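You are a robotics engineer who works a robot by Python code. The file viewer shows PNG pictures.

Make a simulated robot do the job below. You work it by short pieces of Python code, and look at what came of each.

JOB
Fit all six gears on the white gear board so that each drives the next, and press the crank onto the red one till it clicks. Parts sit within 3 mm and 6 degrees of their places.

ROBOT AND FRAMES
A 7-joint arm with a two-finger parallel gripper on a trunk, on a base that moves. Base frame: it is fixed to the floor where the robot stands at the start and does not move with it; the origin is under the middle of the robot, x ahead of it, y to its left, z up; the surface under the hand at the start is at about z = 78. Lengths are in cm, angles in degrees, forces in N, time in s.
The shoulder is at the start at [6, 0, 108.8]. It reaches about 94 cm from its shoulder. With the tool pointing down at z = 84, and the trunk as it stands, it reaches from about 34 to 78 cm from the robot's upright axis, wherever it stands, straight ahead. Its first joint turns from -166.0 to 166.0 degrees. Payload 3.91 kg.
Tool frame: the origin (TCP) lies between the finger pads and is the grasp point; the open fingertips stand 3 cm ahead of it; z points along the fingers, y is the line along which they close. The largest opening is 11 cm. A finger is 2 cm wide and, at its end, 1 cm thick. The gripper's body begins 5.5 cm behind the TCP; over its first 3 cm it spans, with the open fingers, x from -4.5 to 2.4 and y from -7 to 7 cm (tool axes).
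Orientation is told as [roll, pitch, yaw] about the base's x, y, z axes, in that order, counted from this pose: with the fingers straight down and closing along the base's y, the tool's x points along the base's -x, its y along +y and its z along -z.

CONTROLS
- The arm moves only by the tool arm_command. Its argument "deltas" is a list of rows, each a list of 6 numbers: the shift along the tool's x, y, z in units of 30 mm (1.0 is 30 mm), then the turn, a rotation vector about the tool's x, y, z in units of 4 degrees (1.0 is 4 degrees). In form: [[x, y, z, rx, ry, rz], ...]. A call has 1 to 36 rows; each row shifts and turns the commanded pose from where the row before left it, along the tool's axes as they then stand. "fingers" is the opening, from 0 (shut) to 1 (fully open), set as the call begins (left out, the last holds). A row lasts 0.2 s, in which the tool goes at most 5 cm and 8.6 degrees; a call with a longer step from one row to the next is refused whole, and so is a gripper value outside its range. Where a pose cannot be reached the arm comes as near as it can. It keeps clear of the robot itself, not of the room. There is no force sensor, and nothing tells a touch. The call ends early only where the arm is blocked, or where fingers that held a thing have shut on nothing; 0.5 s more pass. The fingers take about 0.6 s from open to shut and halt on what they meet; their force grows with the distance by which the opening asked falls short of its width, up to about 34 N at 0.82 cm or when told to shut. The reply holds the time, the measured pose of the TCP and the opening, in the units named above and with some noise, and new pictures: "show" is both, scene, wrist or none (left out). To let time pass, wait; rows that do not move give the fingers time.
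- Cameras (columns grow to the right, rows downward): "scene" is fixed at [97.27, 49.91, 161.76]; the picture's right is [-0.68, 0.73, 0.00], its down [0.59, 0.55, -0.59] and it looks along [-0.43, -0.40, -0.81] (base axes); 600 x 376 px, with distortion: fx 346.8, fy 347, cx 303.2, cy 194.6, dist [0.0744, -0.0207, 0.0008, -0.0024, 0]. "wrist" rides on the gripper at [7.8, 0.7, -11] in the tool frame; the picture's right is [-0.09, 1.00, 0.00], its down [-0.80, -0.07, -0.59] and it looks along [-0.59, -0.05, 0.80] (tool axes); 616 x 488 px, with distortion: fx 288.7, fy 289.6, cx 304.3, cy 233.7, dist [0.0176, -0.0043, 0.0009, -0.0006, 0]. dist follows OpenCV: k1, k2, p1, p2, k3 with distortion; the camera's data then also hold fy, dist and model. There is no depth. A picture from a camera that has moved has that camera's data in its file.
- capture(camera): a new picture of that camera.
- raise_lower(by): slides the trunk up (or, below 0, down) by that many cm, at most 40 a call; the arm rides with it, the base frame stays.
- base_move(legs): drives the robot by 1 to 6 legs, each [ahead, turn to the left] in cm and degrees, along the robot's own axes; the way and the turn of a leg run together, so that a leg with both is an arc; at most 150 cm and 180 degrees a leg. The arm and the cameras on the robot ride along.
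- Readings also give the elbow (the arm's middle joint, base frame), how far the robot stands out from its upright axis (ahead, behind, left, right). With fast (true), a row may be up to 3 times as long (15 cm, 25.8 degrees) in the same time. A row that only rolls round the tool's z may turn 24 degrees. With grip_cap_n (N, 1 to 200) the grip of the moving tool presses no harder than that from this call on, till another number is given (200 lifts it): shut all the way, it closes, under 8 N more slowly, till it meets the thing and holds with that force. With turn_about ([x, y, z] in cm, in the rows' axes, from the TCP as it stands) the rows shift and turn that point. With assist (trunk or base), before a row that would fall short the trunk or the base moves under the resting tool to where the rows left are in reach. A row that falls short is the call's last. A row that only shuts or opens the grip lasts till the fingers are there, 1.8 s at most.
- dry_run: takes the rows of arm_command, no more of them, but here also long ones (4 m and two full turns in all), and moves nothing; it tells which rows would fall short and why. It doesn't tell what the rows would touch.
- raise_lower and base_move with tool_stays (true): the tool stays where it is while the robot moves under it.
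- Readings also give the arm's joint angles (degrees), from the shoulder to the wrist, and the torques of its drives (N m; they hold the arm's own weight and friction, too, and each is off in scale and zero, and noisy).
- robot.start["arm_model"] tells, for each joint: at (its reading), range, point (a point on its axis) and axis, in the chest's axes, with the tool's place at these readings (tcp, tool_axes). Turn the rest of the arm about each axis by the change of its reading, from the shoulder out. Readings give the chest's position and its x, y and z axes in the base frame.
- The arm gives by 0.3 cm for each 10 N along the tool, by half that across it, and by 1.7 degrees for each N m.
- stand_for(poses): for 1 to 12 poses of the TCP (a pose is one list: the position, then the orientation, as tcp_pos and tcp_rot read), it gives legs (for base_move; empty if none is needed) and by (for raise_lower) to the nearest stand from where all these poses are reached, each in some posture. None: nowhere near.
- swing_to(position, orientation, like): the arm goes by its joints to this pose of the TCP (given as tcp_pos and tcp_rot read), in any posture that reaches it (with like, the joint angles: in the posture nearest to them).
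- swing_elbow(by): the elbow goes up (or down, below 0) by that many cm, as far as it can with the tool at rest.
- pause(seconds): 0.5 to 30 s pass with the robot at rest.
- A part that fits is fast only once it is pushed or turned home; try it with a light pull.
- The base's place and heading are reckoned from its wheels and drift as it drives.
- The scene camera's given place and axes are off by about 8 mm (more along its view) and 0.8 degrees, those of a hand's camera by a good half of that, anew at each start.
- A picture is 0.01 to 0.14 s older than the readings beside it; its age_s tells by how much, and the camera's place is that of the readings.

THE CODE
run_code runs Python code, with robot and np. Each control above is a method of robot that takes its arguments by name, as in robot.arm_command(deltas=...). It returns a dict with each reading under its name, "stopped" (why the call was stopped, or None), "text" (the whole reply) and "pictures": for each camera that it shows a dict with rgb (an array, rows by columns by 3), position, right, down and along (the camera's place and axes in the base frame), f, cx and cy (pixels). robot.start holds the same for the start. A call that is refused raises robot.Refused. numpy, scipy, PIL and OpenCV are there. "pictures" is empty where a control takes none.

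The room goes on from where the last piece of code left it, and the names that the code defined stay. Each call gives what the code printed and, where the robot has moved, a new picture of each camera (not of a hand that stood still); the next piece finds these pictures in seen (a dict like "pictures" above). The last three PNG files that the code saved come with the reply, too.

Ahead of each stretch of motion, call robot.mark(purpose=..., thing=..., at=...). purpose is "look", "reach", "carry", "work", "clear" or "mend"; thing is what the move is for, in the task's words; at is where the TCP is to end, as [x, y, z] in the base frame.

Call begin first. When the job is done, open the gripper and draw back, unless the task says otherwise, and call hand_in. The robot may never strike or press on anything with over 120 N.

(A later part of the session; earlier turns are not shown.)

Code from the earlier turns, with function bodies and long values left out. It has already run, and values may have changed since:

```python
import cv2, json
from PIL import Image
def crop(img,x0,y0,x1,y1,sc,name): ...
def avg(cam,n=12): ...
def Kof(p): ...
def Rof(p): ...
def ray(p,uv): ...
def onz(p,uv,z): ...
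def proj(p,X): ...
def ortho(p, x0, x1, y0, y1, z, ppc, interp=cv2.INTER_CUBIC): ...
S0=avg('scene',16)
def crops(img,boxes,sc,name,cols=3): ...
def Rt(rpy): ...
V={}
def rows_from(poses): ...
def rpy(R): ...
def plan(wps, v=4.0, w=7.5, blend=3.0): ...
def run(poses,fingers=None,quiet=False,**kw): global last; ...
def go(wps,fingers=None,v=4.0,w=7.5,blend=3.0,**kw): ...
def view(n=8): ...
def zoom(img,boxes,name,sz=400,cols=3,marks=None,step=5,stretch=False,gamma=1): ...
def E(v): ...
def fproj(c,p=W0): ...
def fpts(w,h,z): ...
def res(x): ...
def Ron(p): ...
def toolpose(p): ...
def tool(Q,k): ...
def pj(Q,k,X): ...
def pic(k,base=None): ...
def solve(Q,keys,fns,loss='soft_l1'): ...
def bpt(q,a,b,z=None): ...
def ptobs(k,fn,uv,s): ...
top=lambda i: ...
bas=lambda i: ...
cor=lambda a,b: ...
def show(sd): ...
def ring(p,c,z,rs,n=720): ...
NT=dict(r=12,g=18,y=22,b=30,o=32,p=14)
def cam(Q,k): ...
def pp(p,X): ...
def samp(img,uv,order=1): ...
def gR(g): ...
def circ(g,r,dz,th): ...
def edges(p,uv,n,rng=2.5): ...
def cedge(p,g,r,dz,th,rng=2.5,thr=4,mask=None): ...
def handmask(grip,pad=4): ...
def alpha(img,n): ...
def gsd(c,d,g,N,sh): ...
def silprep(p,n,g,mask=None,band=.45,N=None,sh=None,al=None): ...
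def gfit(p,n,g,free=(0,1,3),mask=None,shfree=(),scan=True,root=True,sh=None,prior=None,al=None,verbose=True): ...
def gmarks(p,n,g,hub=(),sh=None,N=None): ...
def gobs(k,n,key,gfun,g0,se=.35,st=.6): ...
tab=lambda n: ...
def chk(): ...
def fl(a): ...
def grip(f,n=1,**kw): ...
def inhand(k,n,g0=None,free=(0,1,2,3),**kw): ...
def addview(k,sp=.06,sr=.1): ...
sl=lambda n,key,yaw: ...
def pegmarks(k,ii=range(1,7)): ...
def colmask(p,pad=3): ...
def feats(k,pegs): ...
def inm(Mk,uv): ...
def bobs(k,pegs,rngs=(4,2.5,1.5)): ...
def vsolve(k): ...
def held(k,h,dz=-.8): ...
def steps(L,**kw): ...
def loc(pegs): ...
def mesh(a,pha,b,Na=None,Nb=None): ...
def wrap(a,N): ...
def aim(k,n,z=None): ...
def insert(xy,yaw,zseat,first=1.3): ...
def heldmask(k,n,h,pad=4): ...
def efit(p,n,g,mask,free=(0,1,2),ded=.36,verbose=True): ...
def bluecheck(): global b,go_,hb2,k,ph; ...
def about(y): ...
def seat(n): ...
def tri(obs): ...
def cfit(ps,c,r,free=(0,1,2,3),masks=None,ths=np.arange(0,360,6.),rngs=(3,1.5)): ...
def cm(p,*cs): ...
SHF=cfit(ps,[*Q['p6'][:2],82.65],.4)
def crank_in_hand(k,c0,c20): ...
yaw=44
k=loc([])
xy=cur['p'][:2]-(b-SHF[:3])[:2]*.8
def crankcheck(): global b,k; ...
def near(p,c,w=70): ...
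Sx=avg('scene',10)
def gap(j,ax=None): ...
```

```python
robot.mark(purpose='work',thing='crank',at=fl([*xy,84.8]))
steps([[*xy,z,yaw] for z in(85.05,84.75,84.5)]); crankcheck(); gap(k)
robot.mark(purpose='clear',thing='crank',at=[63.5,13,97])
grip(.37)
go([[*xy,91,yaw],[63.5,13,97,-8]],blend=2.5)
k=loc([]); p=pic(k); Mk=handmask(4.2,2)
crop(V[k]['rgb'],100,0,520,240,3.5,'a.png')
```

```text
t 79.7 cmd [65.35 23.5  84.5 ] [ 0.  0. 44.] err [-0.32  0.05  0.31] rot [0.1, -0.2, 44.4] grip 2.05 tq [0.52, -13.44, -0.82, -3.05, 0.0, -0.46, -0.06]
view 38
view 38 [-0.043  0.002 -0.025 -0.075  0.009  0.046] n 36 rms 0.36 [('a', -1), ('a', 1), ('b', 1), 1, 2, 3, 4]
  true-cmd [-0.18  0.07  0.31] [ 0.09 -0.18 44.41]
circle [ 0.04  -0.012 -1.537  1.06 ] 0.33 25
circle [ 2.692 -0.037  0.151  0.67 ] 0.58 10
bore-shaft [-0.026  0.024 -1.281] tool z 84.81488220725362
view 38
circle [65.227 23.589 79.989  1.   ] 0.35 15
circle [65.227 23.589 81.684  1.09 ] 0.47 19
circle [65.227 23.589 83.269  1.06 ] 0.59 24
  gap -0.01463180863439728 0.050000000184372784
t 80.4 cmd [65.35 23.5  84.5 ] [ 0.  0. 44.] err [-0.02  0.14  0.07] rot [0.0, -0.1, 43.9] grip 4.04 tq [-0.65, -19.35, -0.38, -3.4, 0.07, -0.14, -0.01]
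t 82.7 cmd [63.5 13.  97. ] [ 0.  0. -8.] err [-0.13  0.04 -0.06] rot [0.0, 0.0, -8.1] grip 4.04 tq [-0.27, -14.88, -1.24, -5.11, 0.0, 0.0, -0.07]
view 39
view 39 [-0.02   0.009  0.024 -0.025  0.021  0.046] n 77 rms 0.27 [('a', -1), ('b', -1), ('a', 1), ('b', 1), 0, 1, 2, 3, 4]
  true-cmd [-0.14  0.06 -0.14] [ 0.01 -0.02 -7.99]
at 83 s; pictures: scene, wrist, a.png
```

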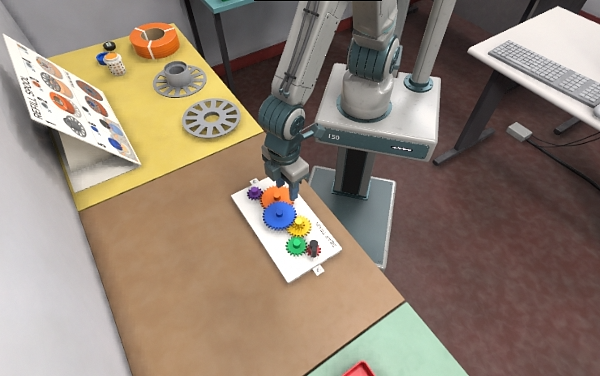

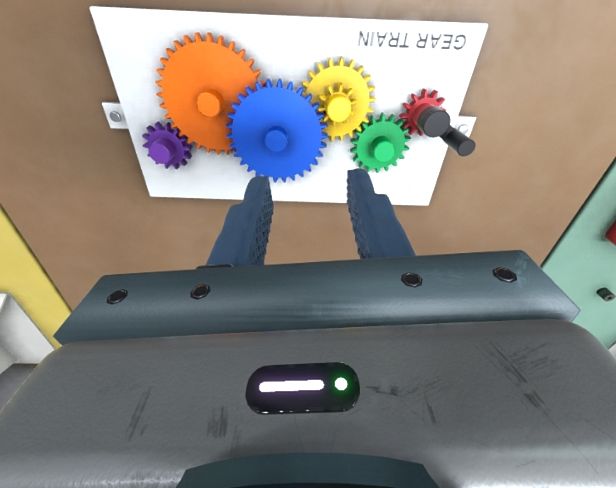

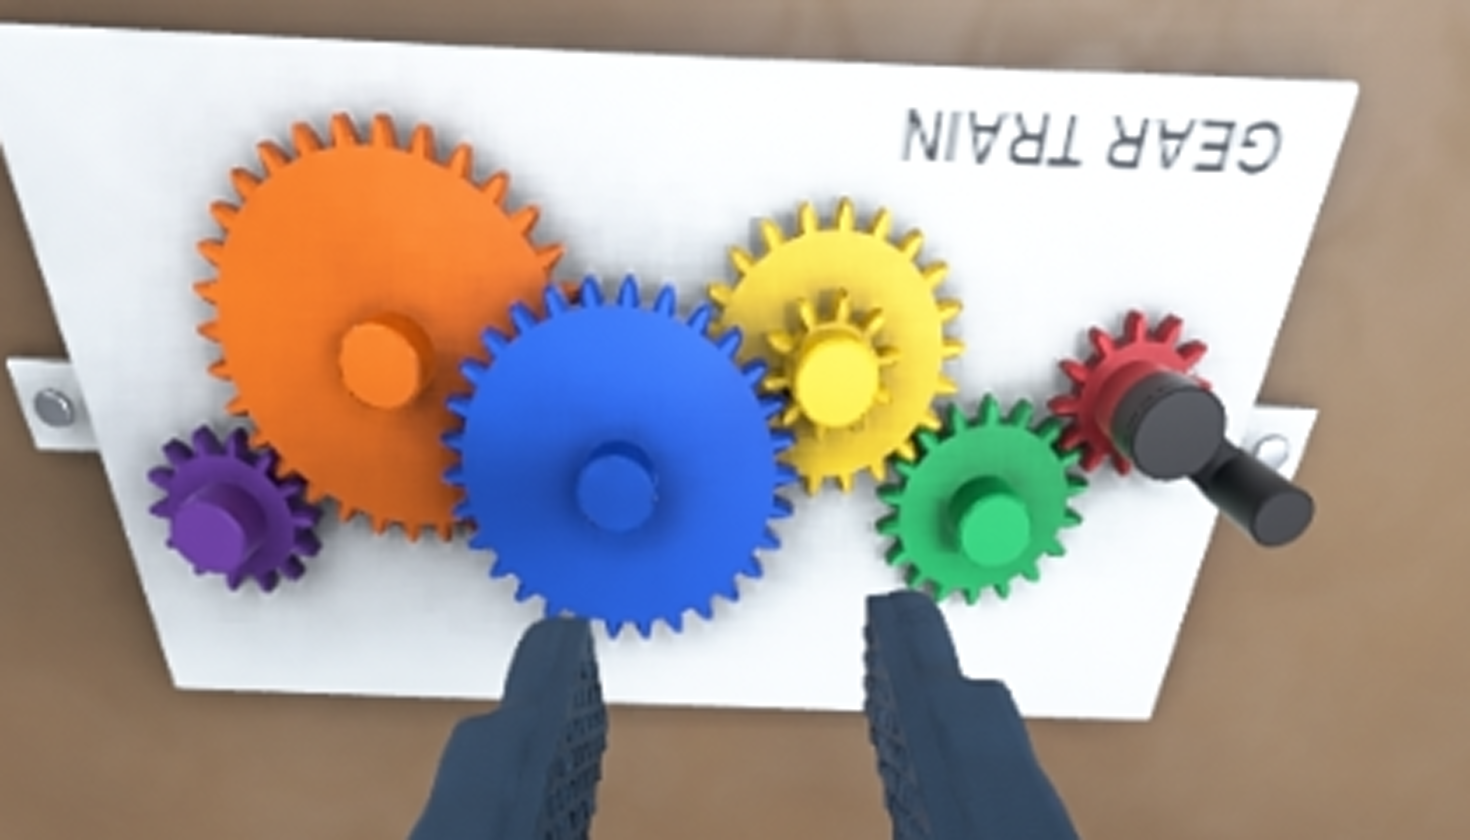

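```python
def cover(n):
    m=Mk.astype(np.uint8); th=np.arange(0,360,10.)
    for o_ in NT:
        if o_!=n and not(n=='b'):
            cv2.fillConvexPoly(m,cv2.convexHull(np.round(pp(p,circ(seat(o_),.15*NT[o_]+.45,0,th))).astype(np.int32)),0)
    cv2.fillConvexPoly(m,cv2.convexHull(np.round(pp(p,np.r_[circ(seat(n),1.1,0,th),circ(seat(n),1.25,3.3 if n=='r' else 1.7,th)])).astype(np.int32)),0)
    return m>0
for n in 'rgybop':
    a=efit(p,n,seat(n),cover(n),free=(2,),verbose=False); c=efit(p,n,seat(n),cover(n),verbose=False); print(n,'dz on axis',(a-seat(n))[2].round(2),'free',(c-seat(n))[:3].round(2))
c1=cfit([p],[*SHF[:2],83.15],1.06,free=(2,),ths=near(p,SHF,100)+180); c0=cfit([p],[*SHF[:2],81.6],1.09,free=(2,),ths=near(p,SHF,60)); cfit([p],[*SHF[:2],79.85],1.0,free=(2,),ths=near(p,SHF,60),rngs=(1.5,))
zoom(p['rgbf'],[(432,120,42),(170,143,35)],'a.png',sz=750,cols=2,step=10,gamma=.8,marks=np.r_[cm(p,np.r_[SHF[:2],81.55,1.1],np.r_[SHF[:2],83.1,1.06]),gmarks(p,'r',seat('r')),gmarks(p,'p',seat('p'),[(1,1.6)])])
Sx=avg('scene',8); Image.fromarray(np.vstack([S0['rgb'],Sx['rgb']])).save('b.png')
```

```text
r dz on axis 0.14 free [0.01 0.01 0.11]
g dz on axis 0.03 free [ 0.03  0.   -0.04]
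y dz on axis 0.12 free [-0.    0.04  0.08]
b dz on axis 0.09 free [-0.01 -0.01  0.09]
o dz on axis 0.0 free [-0.04  0.    0.07]
p dz on axis 0.09 free [ 0.03 -0.14 -0.17]
circle [65.227 23.589 83.234  1.06 ] 0.66 40
circle [65.227 23.589 81.65   1.09 ] 0.29 25
circle [65.227 23.589 79.951  1.   ] 0.19 22
at 83 s; pictures: a.png, b.png
```

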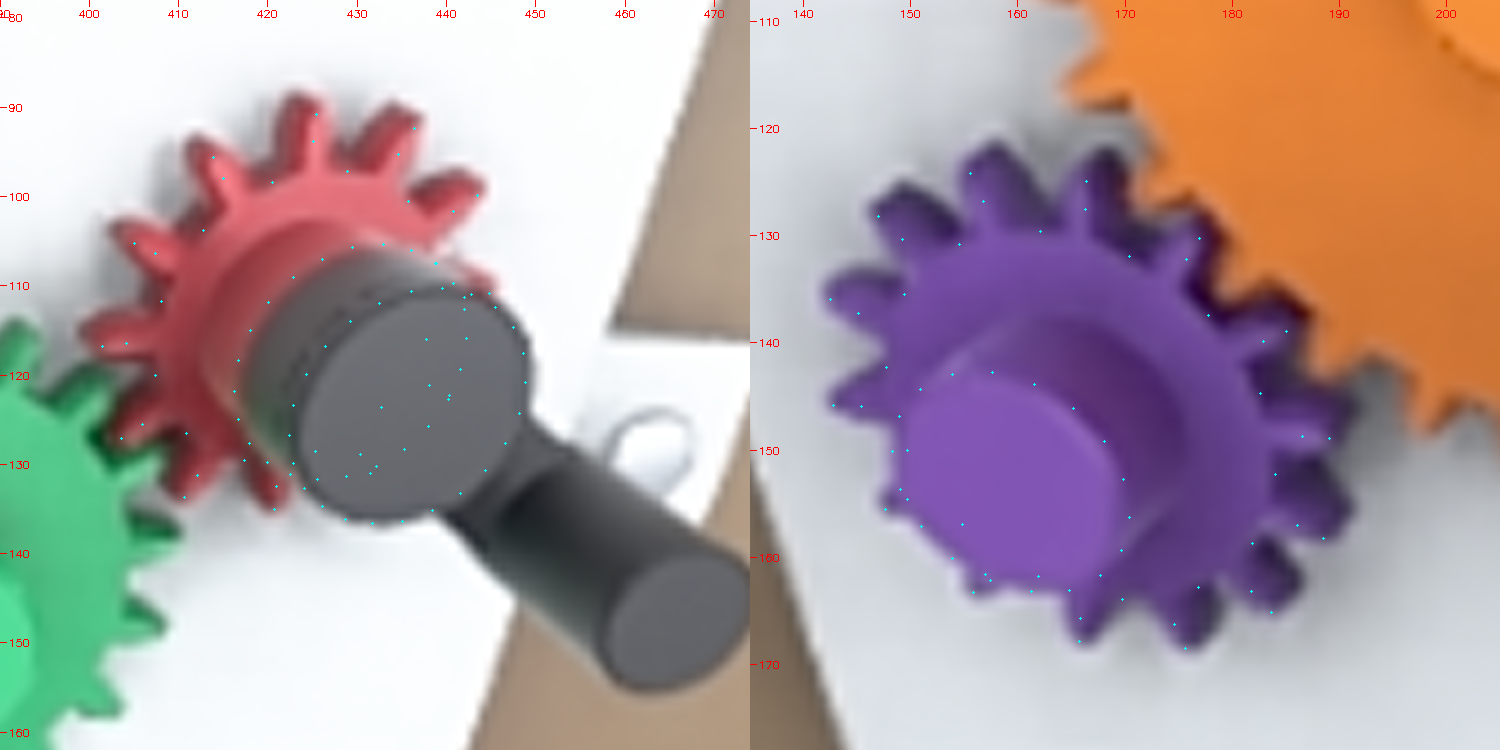

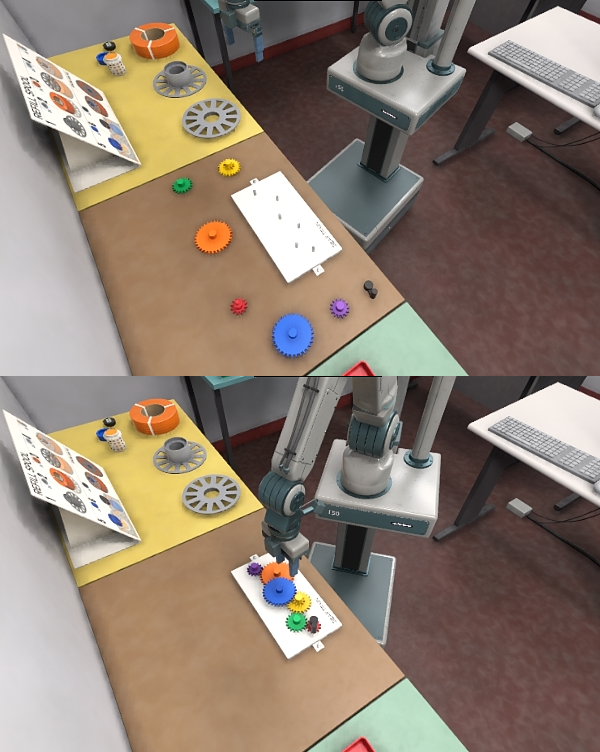

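Request:
hand_in()

```text
Handed in.
```

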